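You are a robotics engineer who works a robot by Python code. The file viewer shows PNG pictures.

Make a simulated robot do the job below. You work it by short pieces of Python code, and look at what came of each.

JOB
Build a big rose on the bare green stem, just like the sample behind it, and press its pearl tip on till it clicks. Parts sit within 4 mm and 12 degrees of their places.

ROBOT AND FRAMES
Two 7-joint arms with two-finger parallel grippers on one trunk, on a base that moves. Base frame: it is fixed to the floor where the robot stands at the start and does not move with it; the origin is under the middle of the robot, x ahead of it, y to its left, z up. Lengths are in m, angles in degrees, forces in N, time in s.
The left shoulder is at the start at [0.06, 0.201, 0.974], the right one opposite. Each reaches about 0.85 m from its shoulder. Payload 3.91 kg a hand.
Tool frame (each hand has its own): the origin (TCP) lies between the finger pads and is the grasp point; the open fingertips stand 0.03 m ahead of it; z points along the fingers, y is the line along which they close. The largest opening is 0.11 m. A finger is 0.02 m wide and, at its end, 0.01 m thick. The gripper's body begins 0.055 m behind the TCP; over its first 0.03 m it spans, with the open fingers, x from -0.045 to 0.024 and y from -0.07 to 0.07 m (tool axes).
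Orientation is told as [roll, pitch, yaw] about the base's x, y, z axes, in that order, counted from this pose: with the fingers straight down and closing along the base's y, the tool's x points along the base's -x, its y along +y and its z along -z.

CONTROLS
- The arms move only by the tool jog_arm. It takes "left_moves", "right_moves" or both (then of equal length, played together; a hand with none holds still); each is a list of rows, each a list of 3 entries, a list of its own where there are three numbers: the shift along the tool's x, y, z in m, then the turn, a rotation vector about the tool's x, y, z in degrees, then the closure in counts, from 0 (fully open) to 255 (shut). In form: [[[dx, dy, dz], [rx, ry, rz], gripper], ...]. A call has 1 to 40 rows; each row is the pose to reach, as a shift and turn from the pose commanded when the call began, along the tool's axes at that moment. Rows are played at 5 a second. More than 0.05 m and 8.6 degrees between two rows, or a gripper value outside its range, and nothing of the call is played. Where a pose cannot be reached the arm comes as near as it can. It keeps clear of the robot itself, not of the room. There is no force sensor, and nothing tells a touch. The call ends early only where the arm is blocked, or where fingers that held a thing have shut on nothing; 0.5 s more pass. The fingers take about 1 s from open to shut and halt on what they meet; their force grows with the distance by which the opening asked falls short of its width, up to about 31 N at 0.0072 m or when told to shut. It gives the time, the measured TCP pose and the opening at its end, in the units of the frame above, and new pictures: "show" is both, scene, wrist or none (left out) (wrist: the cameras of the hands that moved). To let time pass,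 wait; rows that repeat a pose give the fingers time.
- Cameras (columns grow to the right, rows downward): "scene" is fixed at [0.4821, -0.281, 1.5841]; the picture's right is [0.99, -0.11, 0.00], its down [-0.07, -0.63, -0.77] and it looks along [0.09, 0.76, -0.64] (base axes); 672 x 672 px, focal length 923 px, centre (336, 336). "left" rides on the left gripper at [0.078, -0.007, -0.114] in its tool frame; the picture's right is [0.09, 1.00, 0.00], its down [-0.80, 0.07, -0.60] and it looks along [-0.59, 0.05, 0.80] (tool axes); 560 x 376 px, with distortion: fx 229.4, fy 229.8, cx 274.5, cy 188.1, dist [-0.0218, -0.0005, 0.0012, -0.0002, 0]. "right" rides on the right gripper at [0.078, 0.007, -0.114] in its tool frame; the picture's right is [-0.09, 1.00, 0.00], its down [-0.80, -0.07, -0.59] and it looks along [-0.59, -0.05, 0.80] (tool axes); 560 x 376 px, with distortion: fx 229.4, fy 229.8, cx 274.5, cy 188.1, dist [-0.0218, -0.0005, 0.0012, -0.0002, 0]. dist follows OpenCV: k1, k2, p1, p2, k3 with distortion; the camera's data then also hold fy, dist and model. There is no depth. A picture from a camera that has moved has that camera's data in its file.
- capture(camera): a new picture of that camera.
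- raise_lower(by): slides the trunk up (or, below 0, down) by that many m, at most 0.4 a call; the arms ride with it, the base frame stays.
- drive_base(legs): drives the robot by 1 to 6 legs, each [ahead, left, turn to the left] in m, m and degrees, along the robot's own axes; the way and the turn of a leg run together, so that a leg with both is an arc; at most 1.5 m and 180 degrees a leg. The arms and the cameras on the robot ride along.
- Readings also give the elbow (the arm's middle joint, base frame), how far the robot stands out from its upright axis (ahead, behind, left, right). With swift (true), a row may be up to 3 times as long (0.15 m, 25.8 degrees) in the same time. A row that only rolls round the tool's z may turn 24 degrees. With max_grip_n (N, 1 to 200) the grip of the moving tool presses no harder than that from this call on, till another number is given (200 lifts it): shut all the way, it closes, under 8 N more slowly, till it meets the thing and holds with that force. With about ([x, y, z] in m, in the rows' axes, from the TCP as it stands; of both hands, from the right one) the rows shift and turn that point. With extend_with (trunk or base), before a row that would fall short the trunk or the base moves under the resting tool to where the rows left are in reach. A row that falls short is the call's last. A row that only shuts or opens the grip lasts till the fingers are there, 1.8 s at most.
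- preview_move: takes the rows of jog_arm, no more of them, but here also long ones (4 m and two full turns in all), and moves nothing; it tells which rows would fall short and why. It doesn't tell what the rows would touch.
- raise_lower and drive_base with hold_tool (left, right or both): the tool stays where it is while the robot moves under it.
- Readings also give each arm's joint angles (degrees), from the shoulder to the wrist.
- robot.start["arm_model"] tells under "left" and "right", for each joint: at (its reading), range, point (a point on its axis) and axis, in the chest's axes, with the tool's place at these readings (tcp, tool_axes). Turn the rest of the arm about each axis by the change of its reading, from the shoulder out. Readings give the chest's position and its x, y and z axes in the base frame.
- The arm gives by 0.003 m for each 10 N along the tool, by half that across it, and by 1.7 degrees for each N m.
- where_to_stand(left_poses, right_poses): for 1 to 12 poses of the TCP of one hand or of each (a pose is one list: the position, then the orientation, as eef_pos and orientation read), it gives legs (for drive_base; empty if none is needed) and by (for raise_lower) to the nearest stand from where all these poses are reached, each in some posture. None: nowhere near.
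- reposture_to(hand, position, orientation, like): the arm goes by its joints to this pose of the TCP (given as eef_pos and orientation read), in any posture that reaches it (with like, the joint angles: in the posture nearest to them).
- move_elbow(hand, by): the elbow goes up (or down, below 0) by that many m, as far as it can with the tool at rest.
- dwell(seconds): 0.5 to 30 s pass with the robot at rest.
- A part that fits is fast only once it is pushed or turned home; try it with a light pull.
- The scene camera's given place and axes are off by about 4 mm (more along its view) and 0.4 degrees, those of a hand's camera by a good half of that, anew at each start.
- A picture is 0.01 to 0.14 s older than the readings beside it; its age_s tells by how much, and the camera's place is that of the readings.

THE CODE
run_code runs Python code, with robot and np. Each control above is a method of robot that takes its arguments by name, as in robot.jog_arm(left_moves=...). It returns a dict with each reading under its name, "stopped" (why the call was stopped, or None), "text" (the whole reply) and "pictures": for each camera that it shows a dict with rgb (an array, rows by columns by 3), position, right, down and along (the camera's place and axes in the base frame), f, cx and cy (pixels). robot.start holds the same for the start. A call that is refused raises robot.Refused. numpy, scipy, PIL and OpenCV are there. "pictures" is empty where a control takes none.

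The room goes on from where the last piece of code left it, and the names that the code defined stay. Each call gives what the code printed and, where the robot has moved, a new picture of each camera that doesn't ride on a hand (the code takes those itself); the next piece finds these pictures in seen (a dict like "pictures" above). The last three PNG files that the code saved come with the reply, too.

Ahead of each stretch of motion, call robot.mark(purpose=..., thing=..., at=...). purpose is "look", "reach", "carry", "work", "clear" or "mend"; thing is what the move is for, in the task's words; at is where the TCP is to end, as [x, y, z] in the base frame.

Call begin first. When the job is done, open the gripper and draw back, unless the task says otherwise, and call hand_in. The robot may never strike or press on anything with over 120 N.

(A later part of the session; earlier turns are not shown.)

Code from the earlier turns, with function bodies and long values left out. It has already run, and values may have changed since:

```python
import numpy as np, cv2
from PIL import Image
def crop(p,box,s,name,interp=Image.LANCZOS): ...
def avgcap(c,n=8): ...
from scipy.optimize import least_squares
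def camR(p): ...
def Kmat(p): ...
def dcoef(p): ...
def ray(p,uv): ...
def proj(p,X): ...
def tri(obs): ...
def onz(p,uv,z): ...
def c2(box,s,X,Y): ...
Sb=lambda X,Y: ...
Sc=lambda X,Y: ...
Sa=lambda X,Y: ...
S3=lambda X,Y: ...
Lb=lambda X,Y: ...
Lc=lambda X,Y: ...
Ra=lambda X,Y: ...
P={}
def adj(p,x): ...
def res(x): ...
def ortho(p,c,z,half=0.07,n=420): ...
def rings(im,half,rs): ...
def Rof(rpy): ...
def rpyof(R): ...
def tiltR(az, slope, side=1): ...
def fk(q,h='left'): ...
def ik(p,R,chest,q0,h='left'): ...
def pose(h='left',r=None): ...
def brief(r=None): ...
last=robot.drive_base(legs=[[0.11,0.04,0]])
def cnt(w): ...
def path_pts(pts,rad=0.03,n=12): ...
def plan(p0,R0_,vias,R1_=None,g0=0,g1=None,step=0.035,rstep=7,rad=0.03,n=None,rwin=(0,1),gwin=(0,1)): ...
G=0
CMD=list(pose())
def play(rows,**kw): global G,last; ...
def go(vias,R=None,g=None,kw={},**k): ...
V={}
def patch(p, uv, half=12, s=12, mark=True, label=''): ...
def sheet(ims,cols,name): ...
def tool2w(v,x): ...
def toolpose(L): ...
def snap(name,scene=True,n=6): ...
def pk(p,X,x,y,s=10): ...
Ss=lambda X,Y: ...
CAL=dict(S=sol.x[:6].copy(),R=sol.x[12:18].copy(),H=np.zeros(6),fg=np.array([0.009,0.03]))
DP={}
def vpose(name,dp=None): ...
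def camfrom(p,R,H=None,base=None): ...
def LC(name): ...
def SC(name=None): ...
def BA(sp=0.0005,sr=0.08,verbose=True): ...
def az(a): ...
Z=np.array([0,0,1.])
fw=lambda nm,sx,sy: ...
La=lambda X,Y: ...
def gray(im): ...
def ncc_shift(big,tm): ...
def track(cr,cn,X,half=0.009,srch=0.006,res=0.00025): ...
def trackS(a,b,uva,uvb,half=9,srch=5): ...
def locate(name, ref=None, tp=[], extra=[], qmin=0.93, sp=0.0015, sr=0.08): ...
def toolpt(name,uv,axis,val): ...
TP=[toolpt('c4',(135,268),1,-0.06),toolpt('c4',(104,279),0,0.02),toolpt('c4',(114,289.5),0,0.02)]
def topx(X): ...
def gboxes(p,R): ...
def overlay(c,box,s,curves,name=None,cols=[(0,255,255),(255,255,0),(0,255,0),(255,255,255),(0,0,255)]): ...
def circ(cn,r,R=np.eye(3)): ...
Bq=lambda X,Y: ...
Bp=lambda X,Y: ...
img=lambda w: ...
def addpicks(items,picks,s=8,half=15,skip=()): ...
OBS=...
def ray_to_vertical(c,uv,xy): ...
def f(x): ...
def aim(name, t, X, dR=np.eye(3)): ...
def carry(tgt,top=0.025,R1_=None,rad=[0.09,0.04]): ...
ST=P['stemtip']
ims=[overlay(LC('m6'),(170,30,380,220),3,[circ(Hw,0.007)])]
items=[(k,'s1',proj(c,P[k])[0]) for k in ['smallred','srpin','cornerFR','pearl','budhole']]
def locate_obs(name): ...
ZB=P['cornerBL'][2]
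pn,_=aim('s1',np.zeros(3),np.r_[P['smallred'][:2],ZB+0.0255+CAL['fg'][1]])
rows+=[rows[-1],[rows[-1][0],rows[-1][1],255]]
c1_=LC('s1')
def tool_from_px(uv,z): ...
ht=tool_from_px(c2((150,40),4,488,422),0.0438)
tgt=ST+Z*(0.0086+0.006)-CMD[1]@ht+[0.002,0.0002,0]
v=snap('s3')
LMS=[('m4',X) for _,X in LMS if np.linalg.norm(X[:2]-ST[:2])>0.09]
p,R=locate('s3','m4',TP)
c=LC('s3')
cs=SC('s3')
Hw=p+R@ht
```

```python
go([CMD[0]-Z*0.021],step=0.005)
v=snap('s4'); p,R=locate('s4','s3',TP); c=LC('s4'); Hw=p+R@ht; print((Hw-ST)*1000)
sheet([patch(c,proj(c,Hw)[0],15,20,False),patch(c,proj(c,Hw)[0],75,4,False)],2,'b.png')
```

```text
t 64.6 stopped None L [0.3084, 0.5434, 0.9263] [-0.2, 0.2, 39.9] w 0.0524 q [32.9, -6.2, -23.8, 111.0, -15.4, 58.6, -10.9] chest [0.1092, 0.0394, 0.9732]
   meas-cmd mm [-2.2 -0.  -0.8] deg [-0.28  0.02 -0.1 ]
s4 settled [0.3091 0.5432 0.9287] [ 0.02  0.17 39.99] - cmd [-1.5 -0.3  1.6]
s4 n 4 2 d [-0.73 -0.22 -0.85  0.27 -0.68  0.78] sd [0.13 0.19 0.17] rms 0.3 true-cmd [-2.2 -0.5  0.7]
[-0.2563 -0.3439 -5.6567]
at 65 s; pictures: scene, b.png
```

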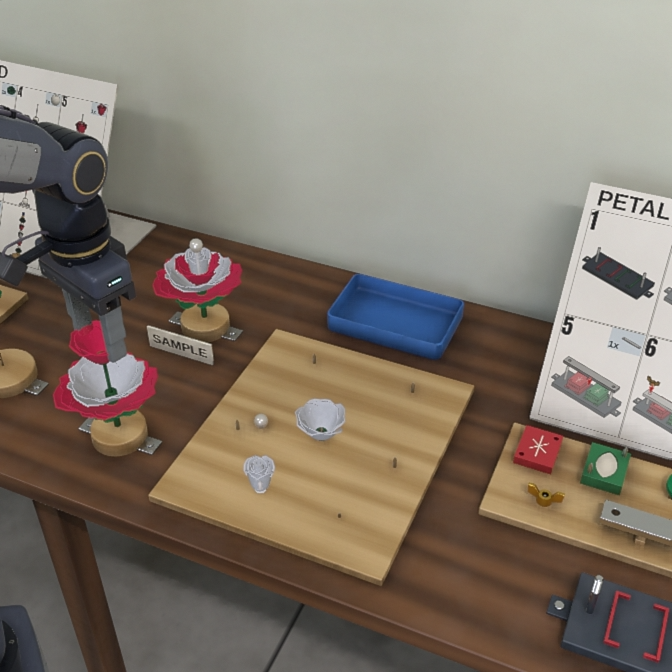

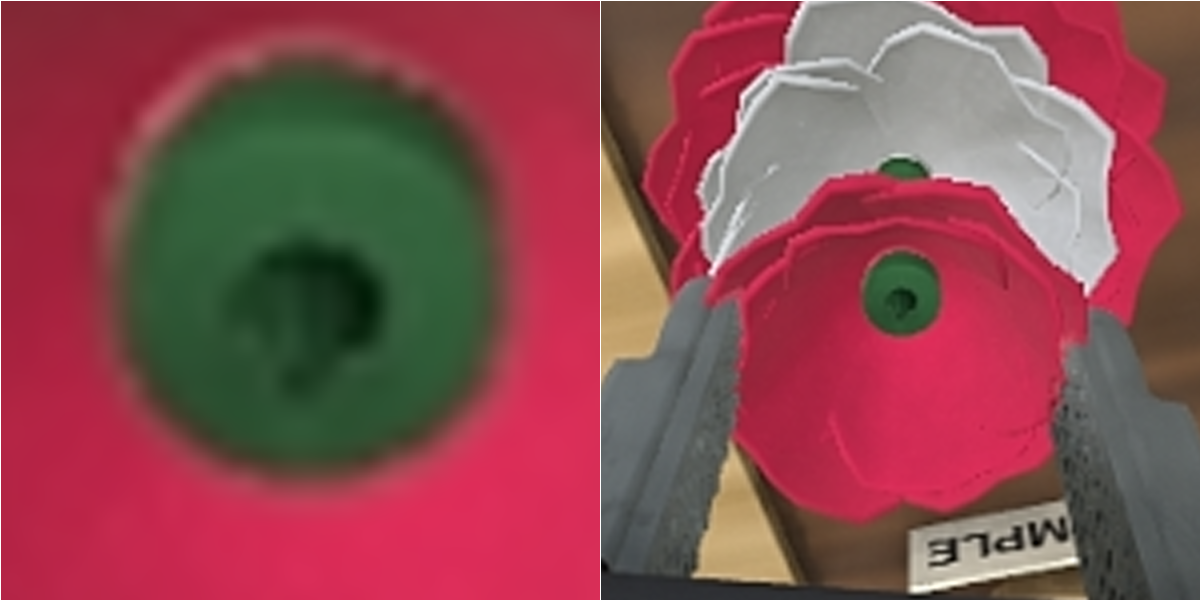

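```python
go([CMD[0]-Z*0.0465],step=0.014)
assert not last['stopped']
v=snap('s5'); p,R=locate('s5','s4',TP); Hw=p+R@ht; print(Hw)
ims=[overlay(LC('s5'),(170,30,380,220),3,[circ(Hw,0.007)])]
robot.mark(purpose='clear',thing='small red petal cup',at=[round(CMD[0][0],4),round(CMD[0][1],4),0.94])
play([[[0,0,0],[0,0,0],int(cnt(0.068))]],max_grip_n=200)
v=snap('s6'); locate('s6','s5',TP); ims.append(overlay(LC('s6'),(170,30,380,220),3,[circ(Hw,0.007),ST[None]])); sheet(ims,2,'c.png')
assert last['left_gripper_width']>0.062
tgt=np.r_[P['budhole'][:2],0.858]+[0.001,0,0]; p=CMD[0]
robot.mark(purpose='reach',thing='white bud',at=[*tgt[:2].round(4).tolist(),0.818])
go([np.r_[p[:2],0.95],np.r_[tgt[:2],0.92],tgt],None,cnt(0.052),rad=[0.03,0.05],gwin=(0.4,0.7))
v=snap('u1'); c=LC('u1')
crop(v['L'],(0,0,560,376),2,'a.png',Image.BICUBIC)
items=[(k,'u1',proj(c,P[k])[0]) for k in ['budhole','cornerFL','cornerFR','pearl','tabA']]
sheet([patch(img(w),uv,15,8,label=k+' '+w) for k,w,uv in items],5,'b.png')
```

```text
t 65.8 stopped None L [0.3077, 0.5424, 0.8821] [-0.2, 0.2, 39.9] w 0.0524 q [34.2, -0.6, -26.2, 114.7, -13.1, 49.1, -13.2] chest [0.1093, 0.0395, 0.9732]
   meas-cmd mm [-2.9 -1.   1.5] deg [-0.28  0.02 -0.1 ]
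s5 settled [0.3093 0.5426 0.8807] [-0.05  0.11 40.05] - cmd [-1.3 -0.8  0.1]
s5 n 5 1 d [-0.3   0.16  0.52 -0.7   0.62 -0.26] sd [0.14 0.19 0.17] rms 0.68 true-cmd [-1.6 -0.7  0.6]
[0.3087 0.5421 0.8374]
t 71.0 stopped None L [0.3082, 0.5426, 0.8817] [-0.2, 0.2, 39.9] w 0.057 q [34.2, -0.5, -26.1, 114.7, -13.1, 49.0, -13.2] chest [0.1092, 0.0394, 0.9732]
   meas-cmd mm [-2.4 -0.8  1.1] deg [-0.28  0.02 -0.1 ]
s6 settled [0.3097 0.5427 0.8802] [-0.02  0.12 40.05] - cmd [-0.9 -0.7 -0.4]
s6 n 5 3 d [-0.4   0.27  0.67 -0.7   0.43 -0.22] sd [0.12 0.16 0.15] rms 0.58 true-cmd [-1.3 -0.4  0.2]
Traceback (most recent call last):
  File "code45", line 9, in <module>
    assert last['left_gripper_width']>0.062
           ^^^^^^^^^^^^^^^^^^^^^^^^^^^^^^^^
AssertionError
at 75 s; pictures: scene, c.png
```

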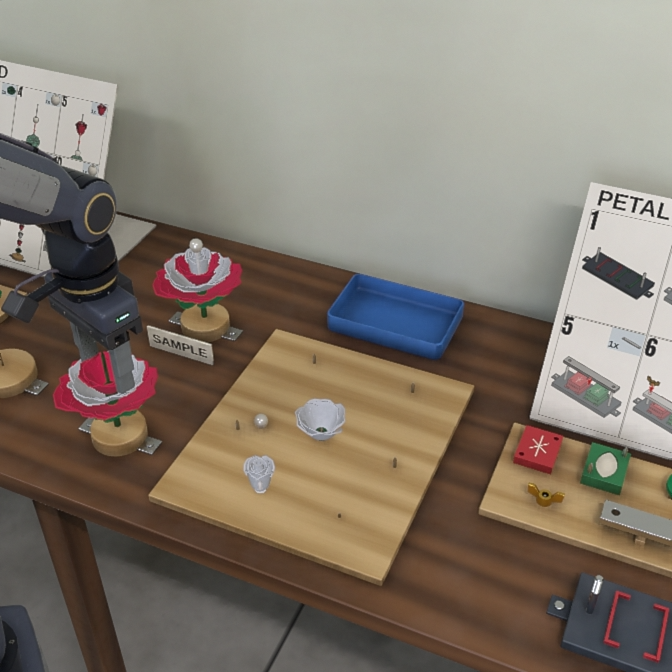

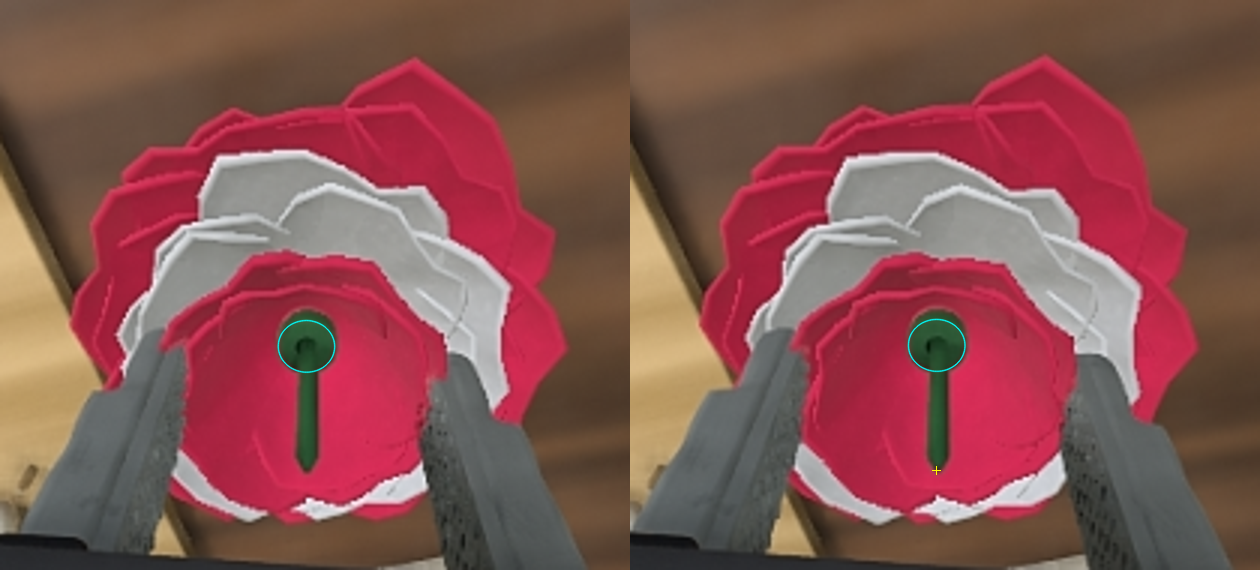

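```python
v=snap('s7',n=3); locate('s7','s6',TP)
a=V['s6']['L']['rgb'].astype(int); b=V['s7']['L']['rgb'].astype(int); print(np.abs(a-b).mean(),np.abs(a-b).max())
sheet([overlay(LC(w),(190,60,370,215),4,[]) for w in ['s5','s7']],2,'a.png')
sheet([np.array(Image.fromarray(V[w]['S']['rgb']).crop((45,320,165,440)).resize((720,720),Image.BICUBIC)) for w in ['s5','s7']],2,'b.png')
```

```text
s7 settled [0.3097 0.5427 0.8802] [-0.02  0.11 40.04] - cmd [-0.9 -0.7 -0.4]
s7 n 5 3 d [-0.41  0.26  0.65 -0.68  0.47 -0.17] sd [0.11 0.16 0.15] rms 0.55 true-cmd [-1.3 -0.4  0.2]
2.791642920466059 127
at 79 s; pictures: a.png, b.png
```

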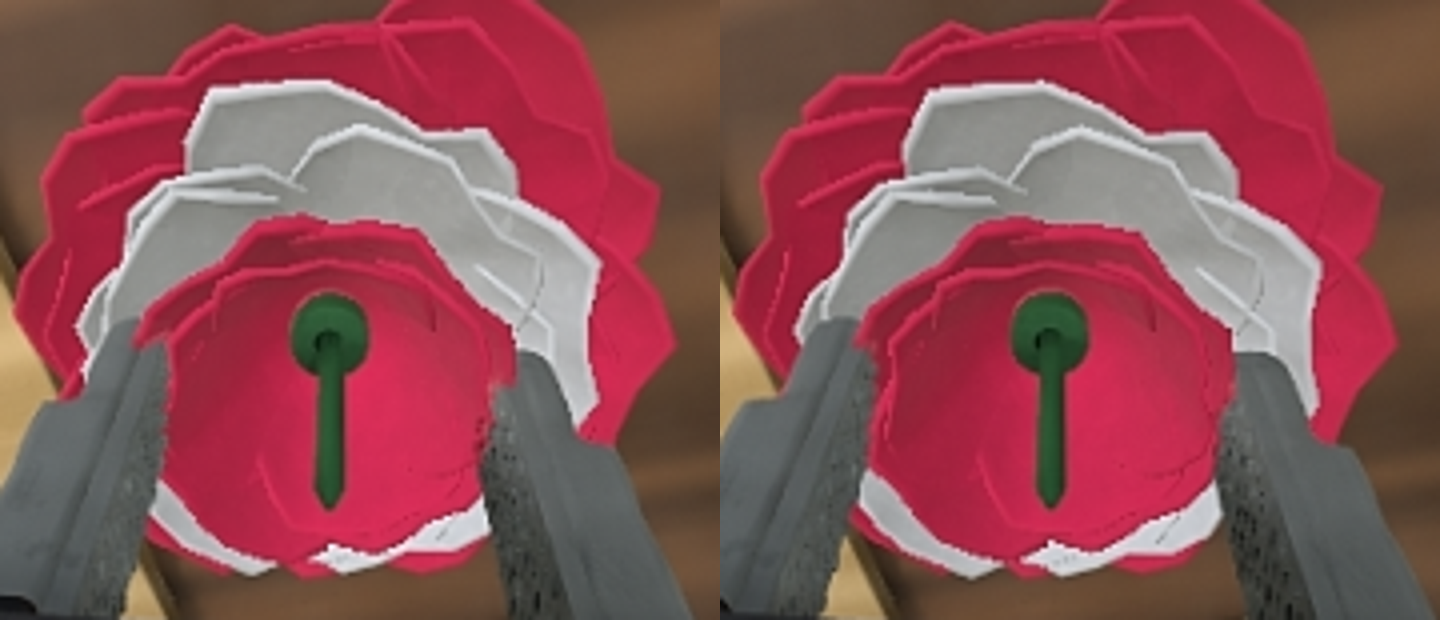

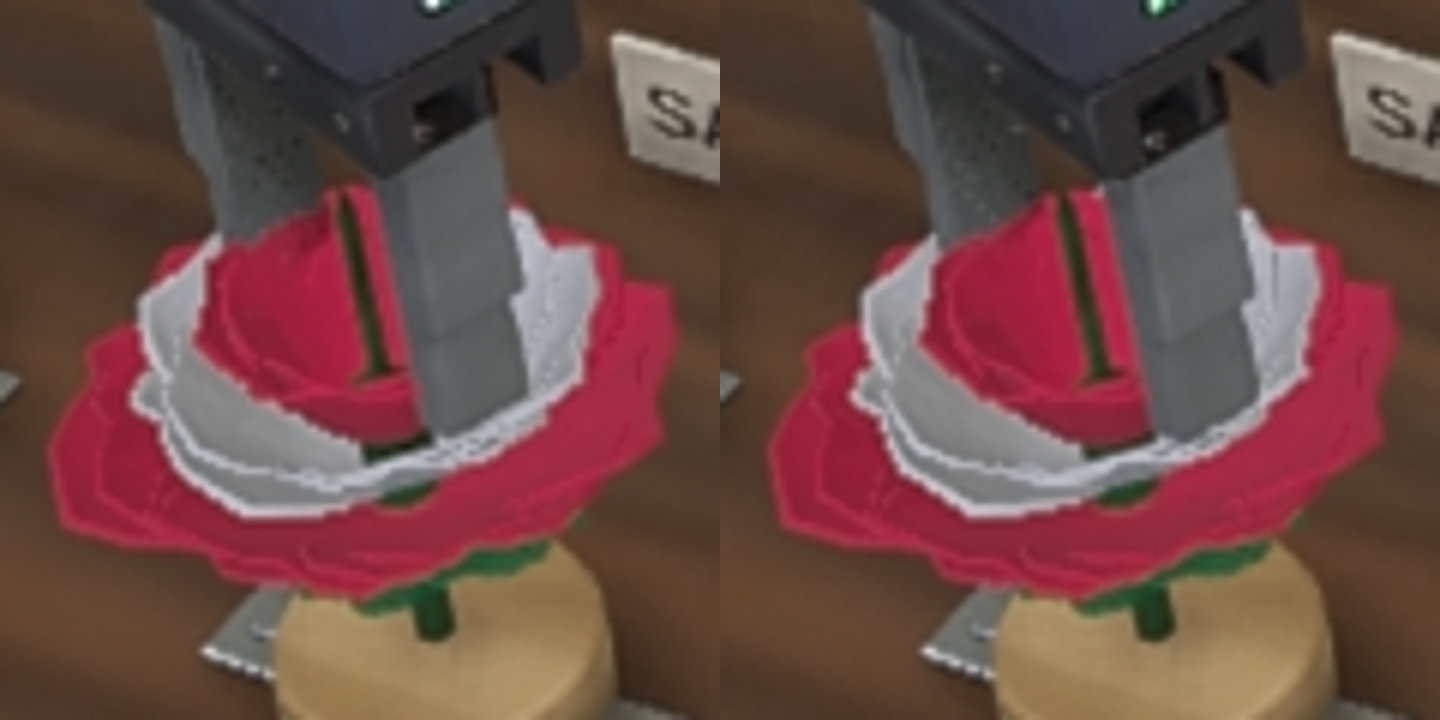

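```python
g=int(round(cnt(0.0565))); R=CMD[1]
rows=[[[0,0,0],[0,0,0],g]]+[[(R.T@(Z*h)).tolist(),[0,0,0],gg] for h,gg in [(0.002,g),(0.006,g),(0.012,g),(0.02,int(cnt(0.062)))]]
play(rows); v=snap('s8',n=3); locate('s8','s7',TP)
sheet([overlay(LC(w),(190,40,370,215),4,[circ(np.r_[ST[:2],0.8365],0.007)]) for w in ['s7','s8']],2,'a.png')
sheet([np.array(Image.fromarray(V[w]['S']['rgb']).crop((45,320,165,440)).resize((720,720),Image.BICUBIC)) for w in ['s7','s8']],2,'b.png')
```

```text
t 82.3 stopped None L [0.3079, 0.5436, 0.902] [-0.2, 0.2, 40.0] w 0.0624 q [33.5, -3.1, -25.3, 113.1, -14.2, 53.3, -12.1] chest [0.1092, 0.0394, 0.9732]
   meas-cmd mm [-2.7  0.2  1.4] deg [-0.28  0.02  0.  ]
s8 settled [0.3082 0.5435 0.9015] [-0.02  0.32 40.07] - cmd [-2.4  0.1  0.9]
s8 n 5 1 d [ 0.78 -0.42 -0.32  0.12 -1.5  -0.91] sd [0.2  0.2  0.18] rms 0.76 true-cmd [-1.6 -0.4  0.6]
at 82 s; pictures: scene, a.png, b.png
```

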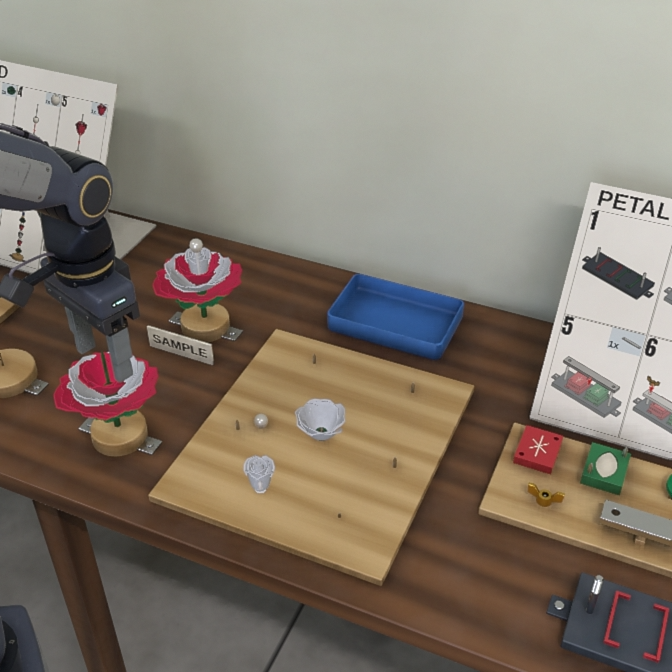

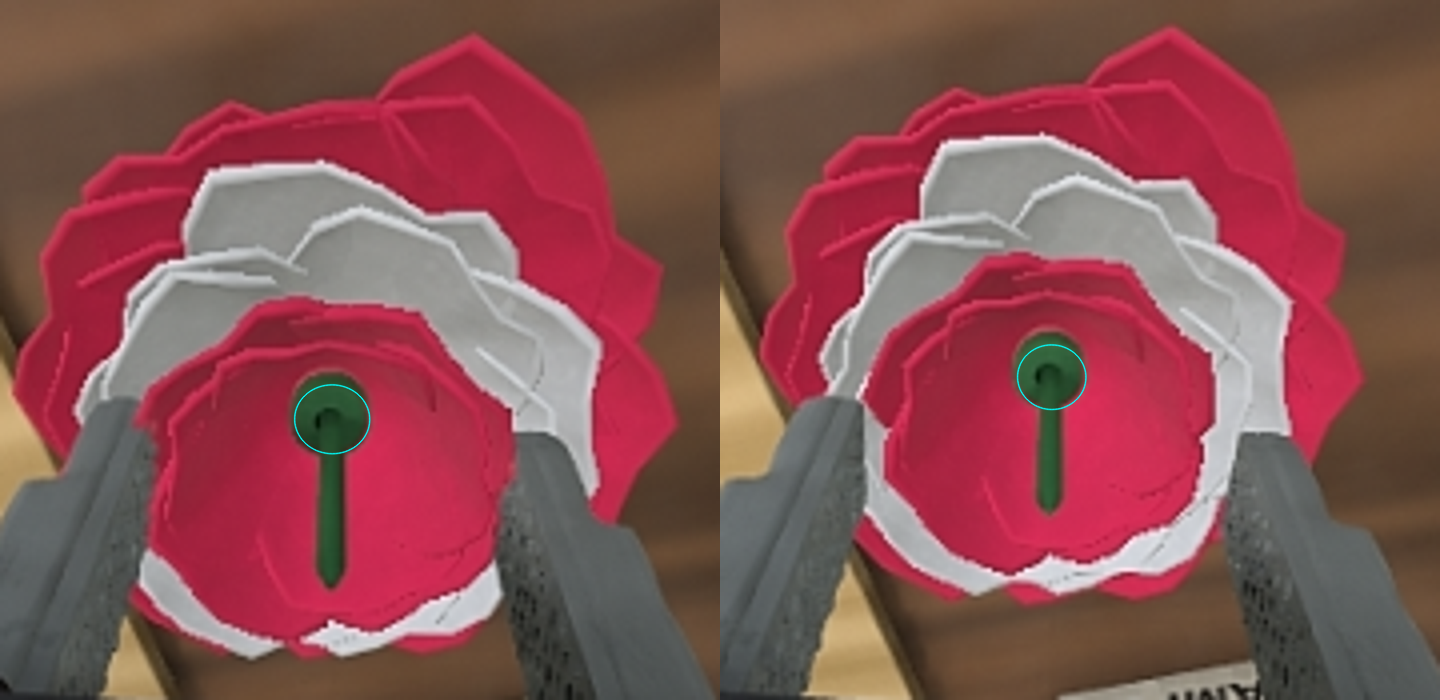

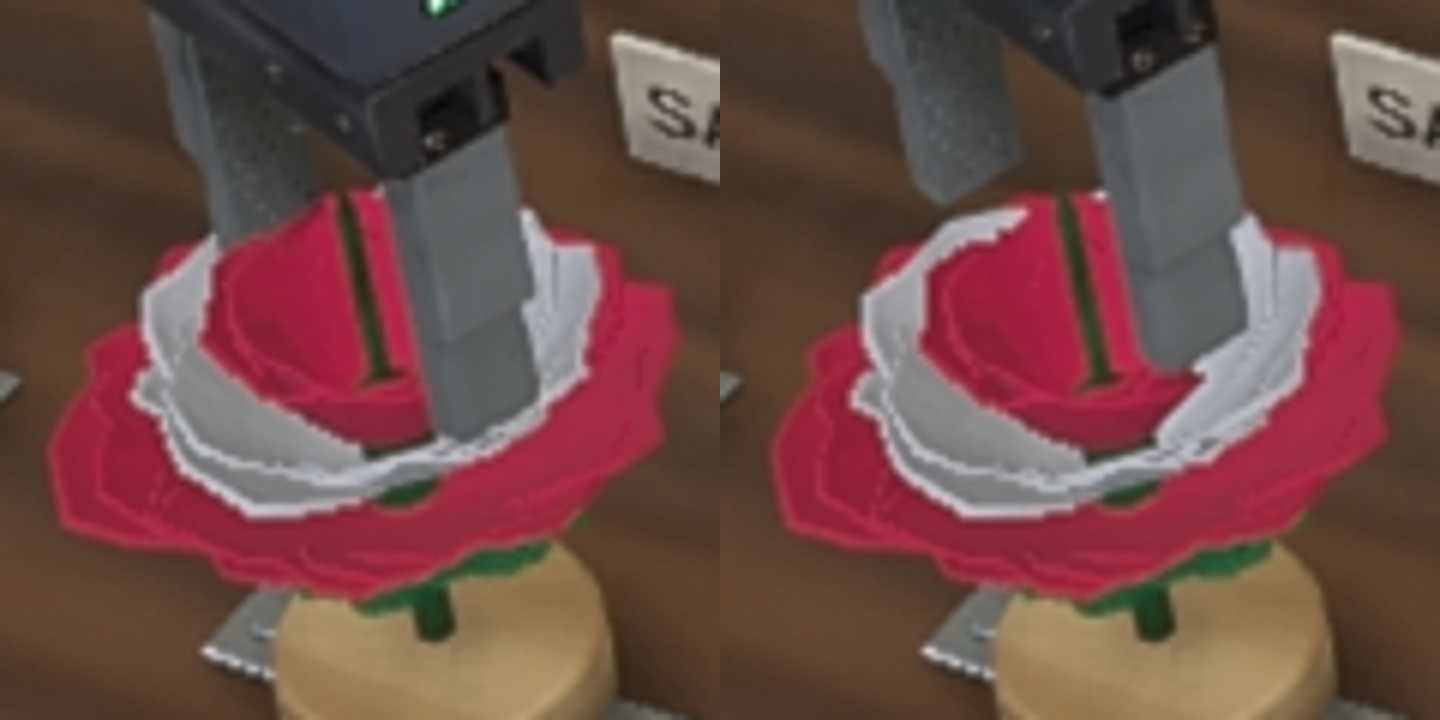

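```python
tgt=np.r_[P['budhole'][:2],0.86]+[0.001,0,0]; p=CMD[0]
robot.mark(purpose='reach',thing='white bud',at=[*tgt[:2].round(4).tolist(),0.82])
go([np.r_[p[:2],0.95],np.r_[tgt[:2],0.92],tgt],None,cnt(0.052),rad=[0.025,0.05],gwin=(0.4,0.7))
v=snap('u1'); c=LC('u1')
crop(v['L'],(0,0,560,376),2,'a.png',Image.BICUBIC)
items=[(k,'u1',proj(c,P[k])[0]) for k in ['budhole','cornerFL','cornerFR','pearl','tabA']]
sheet([patch(img(w),uv,15,8,label=k+' '+w) for k,w,uv in items],5,'b.png')
Bb=np.r_[P['budhole'][:2],ZB]
cv=[circ(Bb,0.006),circ(Bb+Z*0.02,0.0125),circ(Bb+Z*0.037,0.017),circ(P['budhole'],0.005)]
sheet([overlay(SC(),(230,440,290,500),10,cv),overlay(LC('c2'),(345,85,445,185),6,cv)],2,'c.png')
```

```text
t 85.0 stopped None L [0.4765, 0.4258, 0.8607] [-0.3, 0.0, 40.2] w 0.0535 q [19.0, 13.8, -6.8, 111.1, -21.8, 48.2, 28.2] chest [0.1096, 0.0393, 0.9732]
   meas-cmd mm [-1.5  0.4  0.7] deg [-0.23 -0.19  0.2 ]
u1 settled [0.4765 0.4257 0.8606] [ 0.01 -0.06 39.96] - cmd [-1.5  0.3  0.6]
at 85 s; pictures: scene, a.png, b.png, c.png
```

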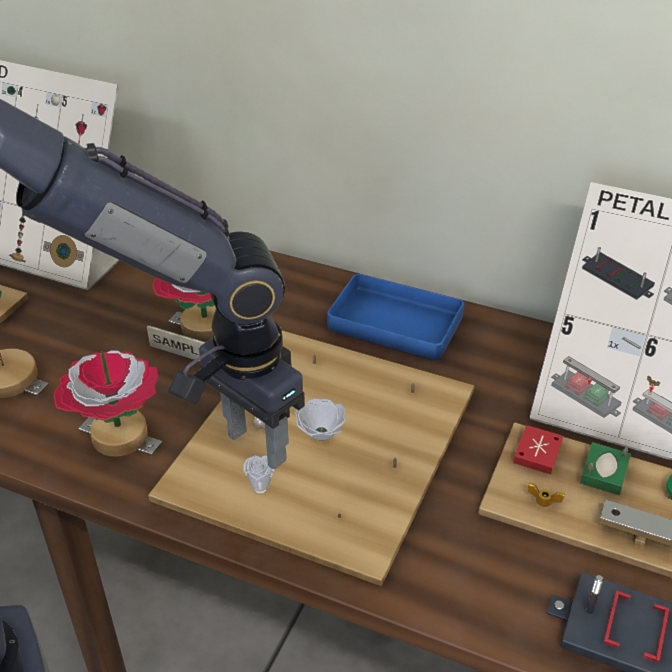

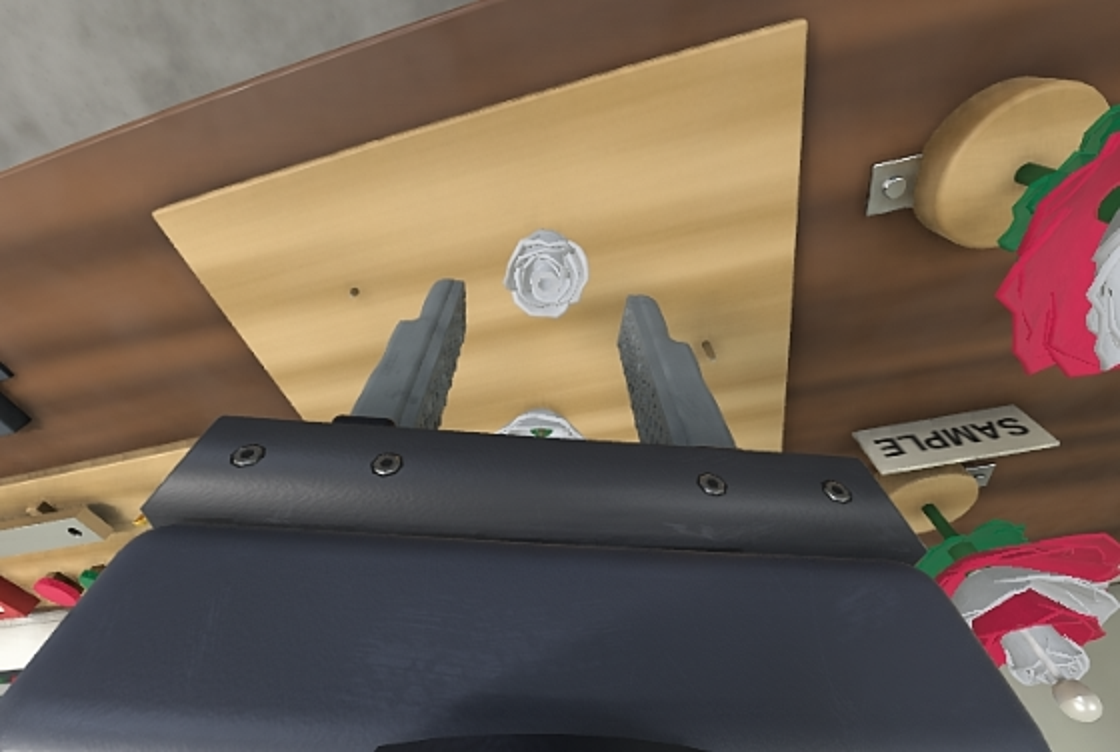

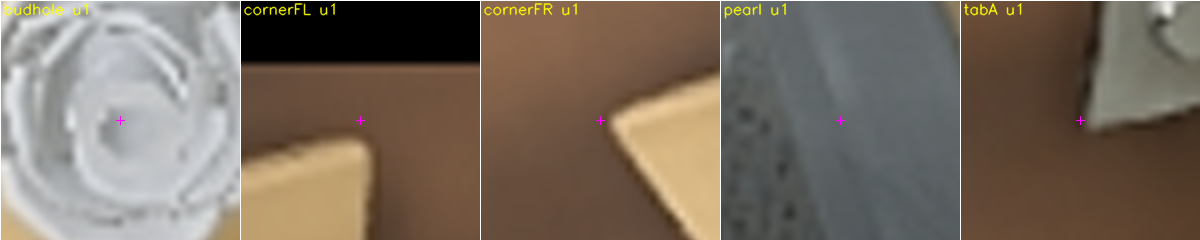

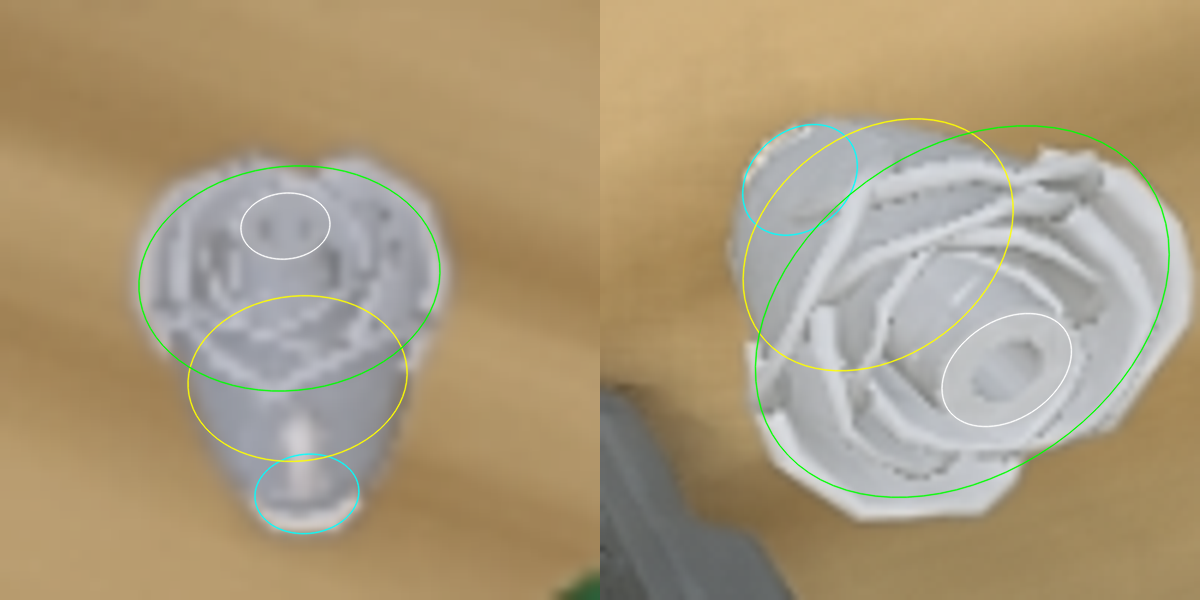

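```python
addpicks(items,[(126,132),(374,145),(609,126),None,(1085,131)]); OBS.append(('spearl','u1',np.array([1078,700])/2)); OBS.append(('tabB','u1',np.array([872,163])/2)); locate_obs('u1')
pn,_=aim('u1',np.zeros(3),np.r_[P['budhole'][:2],ZB+0.0265+CAL['fg'][1]])
rows=plan(*CMD,[pn+Z*0.025,pn],g0=G,step=0.014,rad=0.015); rows+=[rows[-1],[rows[-1][0],rows[-1][1],255]]
play(rows,max_grip_n=10)
v=snap('u2'); c1_=LC('u1')
LM=[('u1',P[k]) for k in ['cornerFL','cornerFR','tabA','tabB']]+[('u1',onz(c1_,np.array(uv)/2,z)) for uv,z in [((354,291),0.763),((894,187),0.755)]]
locate('u2','u1',TP,qmin=0.9); c=LC('u2')
overlay(c,(200,80,350,210),7,cv,'a.png'); overlay(SC('u2'),(210,410,310,510),8,cv,'b.png')
print(vpose('u2')[0]-P['budhole'])
```

```text
u1 [-0.2  -1.44  0.02  1.27 -0.1   1.21] [ 1.1 -0.7 -3.5 -3.7  0.2  0.7 -1.3 -0.3 -0.1  0.8  1.9  1.8]
t 88.7 stopped None L [0.477, 0.4267, 0.8148] [0.0, 0.0, 39.9] w 0.0314 q [22.5, 19.8, -5.6, 112.6, -24.6, 40.7, 30.2] chest [0.1096, 0.0393, 0.9735]
   meas-cmd mm [-1.7  0.2  0.1] deg [-0.   0.  -0.1]
u2 settled [0.4777 0.4262 0.8144] [ 0.13  0.08 40.03] - cmd [-1.  -0.4 -0.3]
u2 n 4 1 d [-0.51 -0.33  1.81  1.44  1.06 -0.85] sd [0.13 0.15 0.12] rms 0.44 true-cmd [-1.5 -0.7  1.5]
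[0.0001 0.0004 0.009 ]
at 89 s; pictures: scene, a.png, b.png
```

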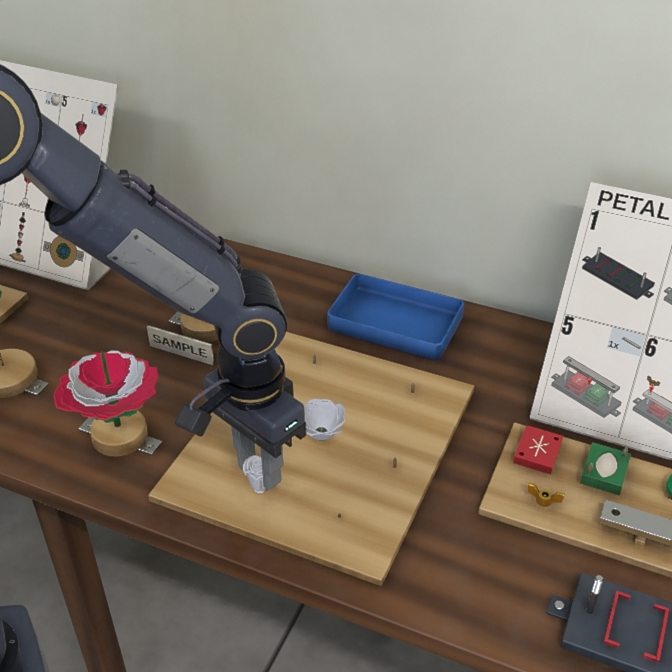

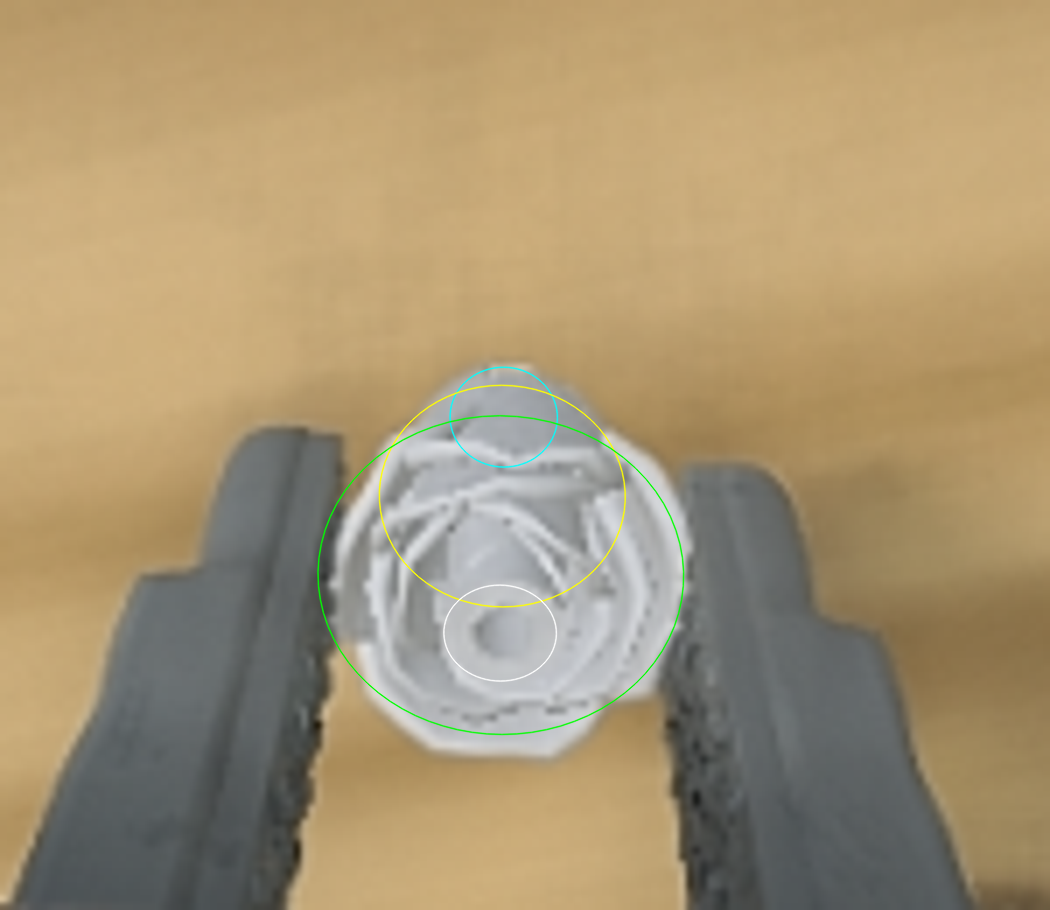

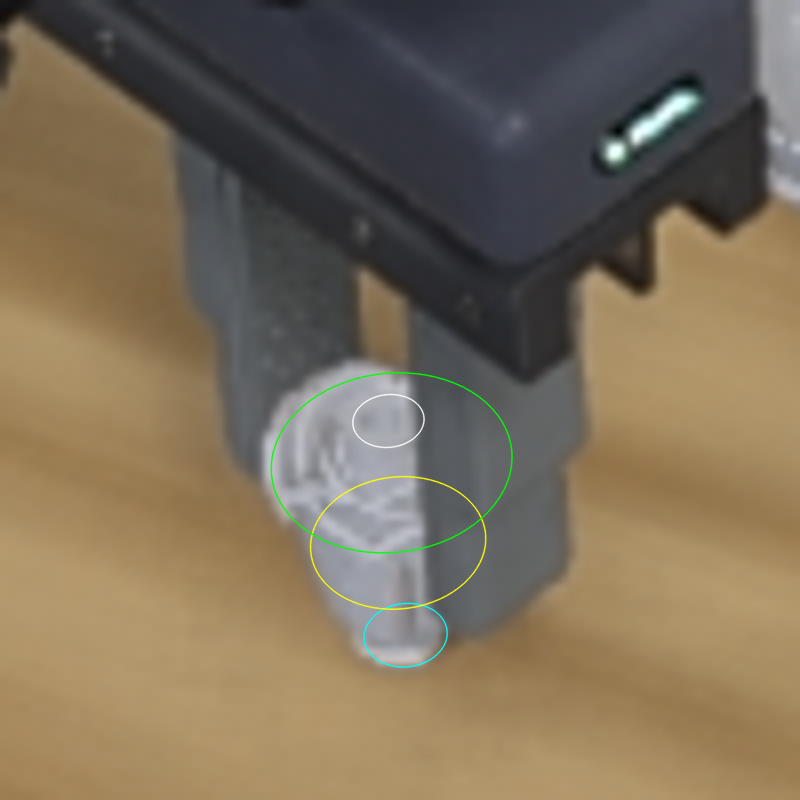

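```python
p,R=vpose('u2'); hb=R.T@(Bb-p); htop=tool_from_px(c2((200,80),7,505,634),(R.T@(P['budhole']-p))[2]); print(hb,htop)
tgt=ST+Z*0.006-CMD[1]@hb+[0.0019,0.0003,0]
robot.mark(purpose='carry',thing='white bud',at=(tgt-Z*0.054).round(4).tolist())
carry(tgt,top=0.02,rad=[0.07,0.035]); v=snap('u3')
LM=LMS; p,R=locate('u3','s3',TP); c=LC('u3'); cs=SC('u3'); Hw=p+R@hb; print((Hw-ST)*1000,(p+R@htop-ST)*1000)
def budcv(Hb): return [circ(Hb,0.006),circ(Hb+Z*0.02,0.0125),circ(Hb+Z*0.037,0.017),circ(Hb+P['budhole']-Bb,0.005),np.array([ST,ST-Z*0.05])]
overlay(c,(200,80,350,210),7,budcv(Hw),'a.png'); overlay(cs,(50,280,150,380),8,budcv(Hw),'b.png');
```

```text
[ 0.0003 -0.0005  0.0545] [0.0004 0.0002 0.009 ]
16 every row is in reach
t 92.3 stopped None L [0.3097, 0.543, 0.9517] [-0.1, 0.0, 39.9] w 0.0314 q [31.9, -8.5, -23.0, 108.8, -16.3, 63.2, -9.7] chest [0.1092, 0.0394, 0.9735]
   meas-cmd mm [-0.5 -0.6  1.5] deg [-0.08 -0.06 -0.1 ]
u3 settled [0.3083 0.5438 0.9507] [ 0.08 -0.06 39.87] - cmd [-1.9  0.2  0.6]
u3 n 4 1 d [ 0.46 -0.62  0.04 -1.21  0.1   1.91] sd [0.16 0.24 0.19] rms 0.29 true-cmd [-1.4 -0.4  0.6]
[ 0.4467 -0.0912  6.6106] [-0.0173  0.3451 52.0999]
at 92 s; pictures: scene, a.png, b.png
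```

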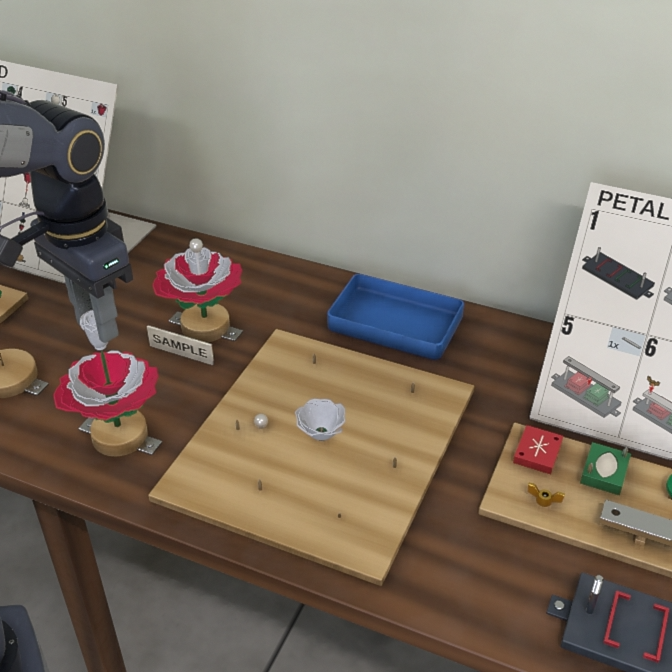

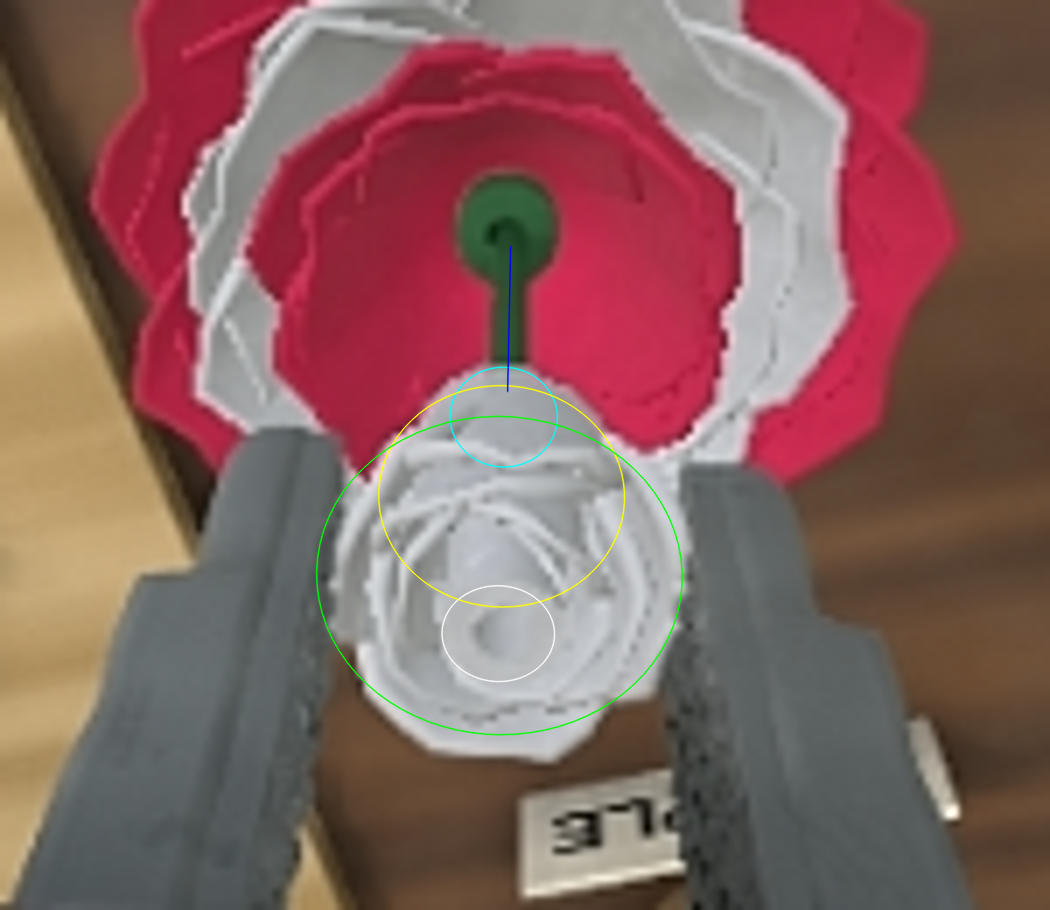

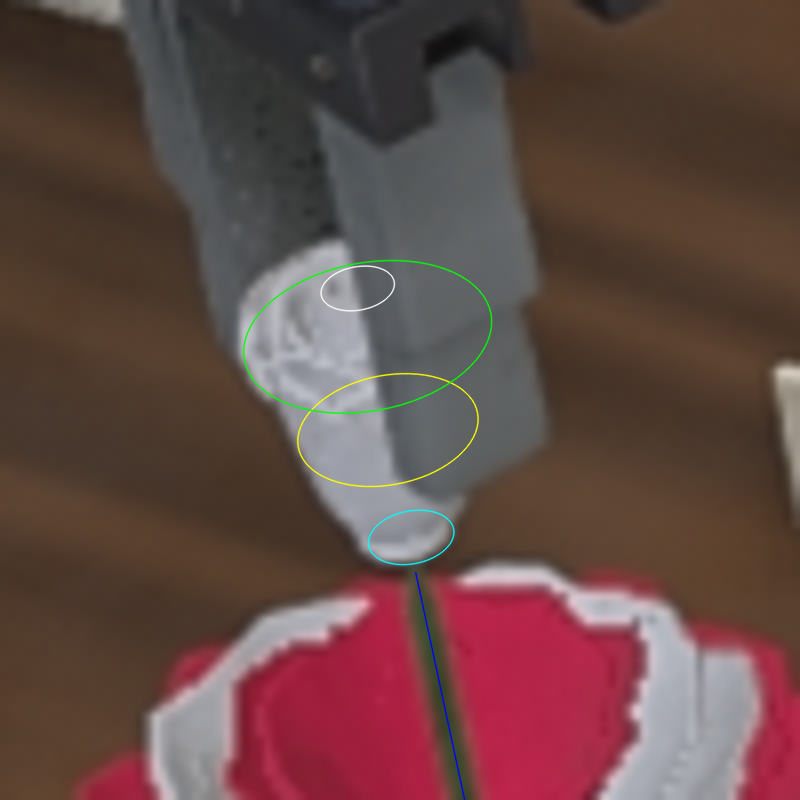

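```python
go([CMD[0]-Z*0.021],step=0.005)
v=snap('u4',n=3); p,R=locate('u4','u3',TP); c=LC('u4'); cs=SC('u4'); Hw=p+R@hb; print((Hw-ST)*1000)
uv,q=trackS(V['u3']['L'],V['u4']['L'],(272,163),(272,163),half=14); print('shift in hand',uv-[272,163],q)
ims=[overlay(c,(200,70,350,220),4,budcv(Hw)),overlay(cs,(50,290,150,390),6,budcv(Hw))]
if np.abs(uv-[272,163]).max()<0.8 and not last['stopped']:
    go([CMD[0]+Z*(0.897-p[2])],step=0.008)
    v=snap('u5',n=3); p,R=locate('u5','u4',TP); c=LC('u5'); cs=SC('u5'); Hw=p+R@hb; print(Hw,(Hw-ST)*1000)
    ims+=[overlay(c,(200,70,350,220),4,budcv(Hw)[:4]),overlay(cs,(50,300,150,400),6,budcv(Hw)[:4])]
sheet(ims,2,'a.png')
```

```text
t 93.8 stopped None L [0.3074, 0.542, 0.9301] [-0.1, 0.0, 39.9] w 0.0314 q [32.3, -6.5, -24.1, 111.0, -15.7, 58.9, -10.4] chest [0.1092, 0.0394, 0.9735]
   meas-cmd mm [-2.8 -1.6  0.9] deg [-0.08 -0.06 -0.1 ]
u4 settled [0.3083 0.5428 0.9306] [ 0.09  0.05 40.08] - cmd [-2.  -0.7  1.4]
u4 n 4 1 d [ 0.26 -0.11 -0.88 -0.81  0.16 -0.4 ] sd [0.16 0.22 0.19] rms 0.36 true-cmd [-1.7 -0.8  0.5]
[  0.0806  -0.5656 -14.4644]
shift in hand [ 0.0254 -0.0282] 0.98500556
t 95.3 stopped None L [0.308, 0.5448, 0.897] [-0.1, 0.0, 39.9] w 0.0314 q [33.2, -2.6, -26.0, 113.6, -14.1, 52.1, -12.2] chest [0.1092, 0.0394, 0.9735]
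   meas-cmd mm [-2.2  1.2  0.5] deg [-0.08 -0.06 -0.1 ]
u5 settled [0.3087 0.5442 0.8977] [ 0.11  0.02 39.98] - cmd [-1.6  0.7  1.3]
u5 n 5 1 d [ 0.18 -0.37 -0.57 -0.65 -0.57  0.79] sd [0.19 0.21 0.2 ] rms 0.68 true-cmd [-1.4  0.3  0.7]
[0.3088 0.5433 0.8427] [  0.457    0.6157 -47.0023]
at 95 s; pictures: scene, a.png
```

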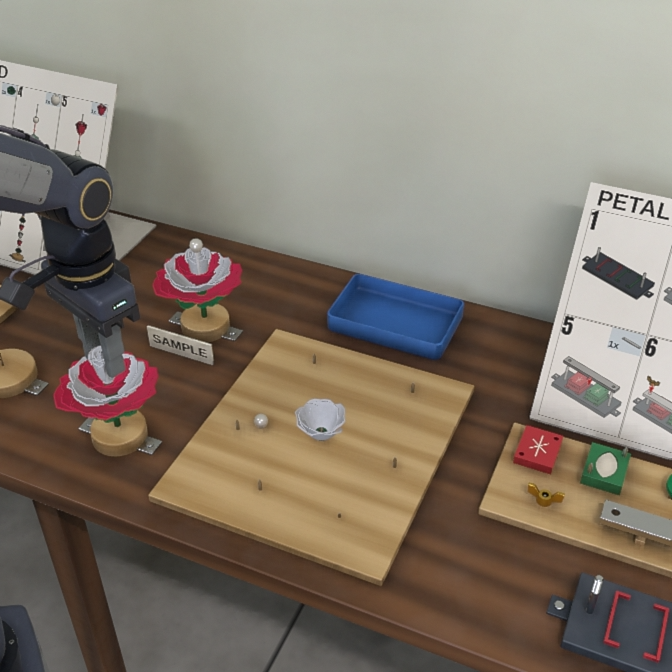

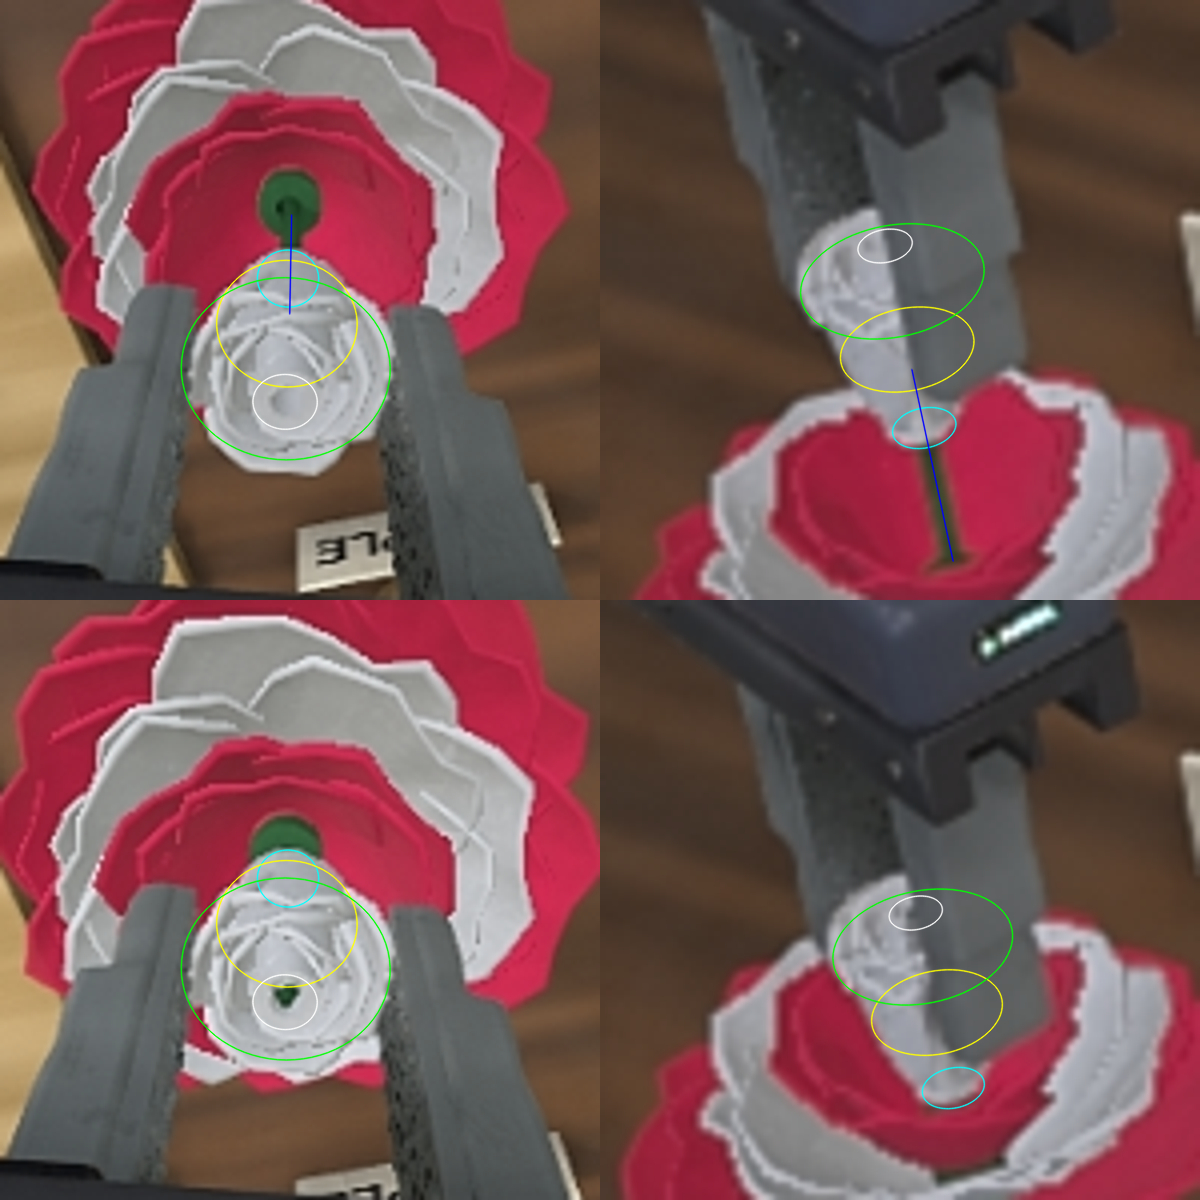

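```python
robot.mark(purpose='clear',thing='white bud',at=[round(CMD[0][0],4),round(CMD[0][1],4),0.94])
play([[[0,0,0],[0,0,0],int(cnt(0.046))]],max_grip_n=200)
v=snap('u6',n=4); locate('u6','u5',TP); c=LC('u6'); cs=SC('u6'); Hs=np.r_[ST[:2],0.8365]
sheet([overlay(c,(200,70,350,220),4,budcv(Hs)[2:4]),overlay(cs,(50,300,150,400),6,budcv(Hs)[2:4])],2,'c.png')
assert last['left_gripper_width']>0.043
tgt=np.r_[P['pearl'][:2],0.825]+[0.0013,0.0003,0]; p=CMD[0]
robot.mark(purpose='reach',thing='pearl tip',at=[*tgt[:2].round(4).tolist(),0.791])
go([np.r_[p[:2],0.95],np.r_[tgt[:2],0.91],tgt],None,cnt(0.032),rad=[0.025,0.06],gwin=(0.3,0.55))
v=snap('p1'); c=LC('p1')
crop(v['L'],(0,0,560,376),2,'a.png',Image.BICUBIC)
items=[(k,'p1',proj(c,P[k])[0]) for k in ['pearl','pinbase','srpin','cornerBL']]
sheet([patch(img(w),uv,15,10,label=k+' '+w) for k,w,uv in items],4,'b.png')
```

```text
t 96.1 stopped None L [0.3079, 0.5446, 0.897] [0.0, 0.0, 40.1] w 0.0462 q [33.2, -2.6, -25.9, 113.6, -14.2, 52.2, -12.2] chest [0.1092, 0.0394, 0.9735]
   meas-cmd mm [-2.3  1.   0.5] deg [-0.   0.   0.1]
u6 settled [0.3086 0.544  0.8978] [ 0.13  0.06 39.99] - cmd [-1.7  0.4  1.3]
u6 n 5 1 d [ 0.45 -0.57 -0.81 -0.02  0.17  0.88] sd [0.15 0.18 0.15] rms 0.42 true-cmd [-1.2 -0.1  0.5]
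t 98.8 stopped None L [0.4826, 0.5297, 0.8256] [-0.1, 0.0, 40.1] w 0.0325 q [26.7, 23.7, -15.7, 97.5, -11.9, 47.0, 6.8] chest [0.1094, 0.0407, 0.9738]
   meas-cmd mm [-2.6  0.7  0.6] deg [-0.08 -0.06  0.1 ]
p1 settled [0.4837 0.5289 0.8252] [ 0.    0.09 40.05] - cmd [-1.5 -0.1  0.2]
at 99 s; pictures: scene, c.png, a.png, b.png
```

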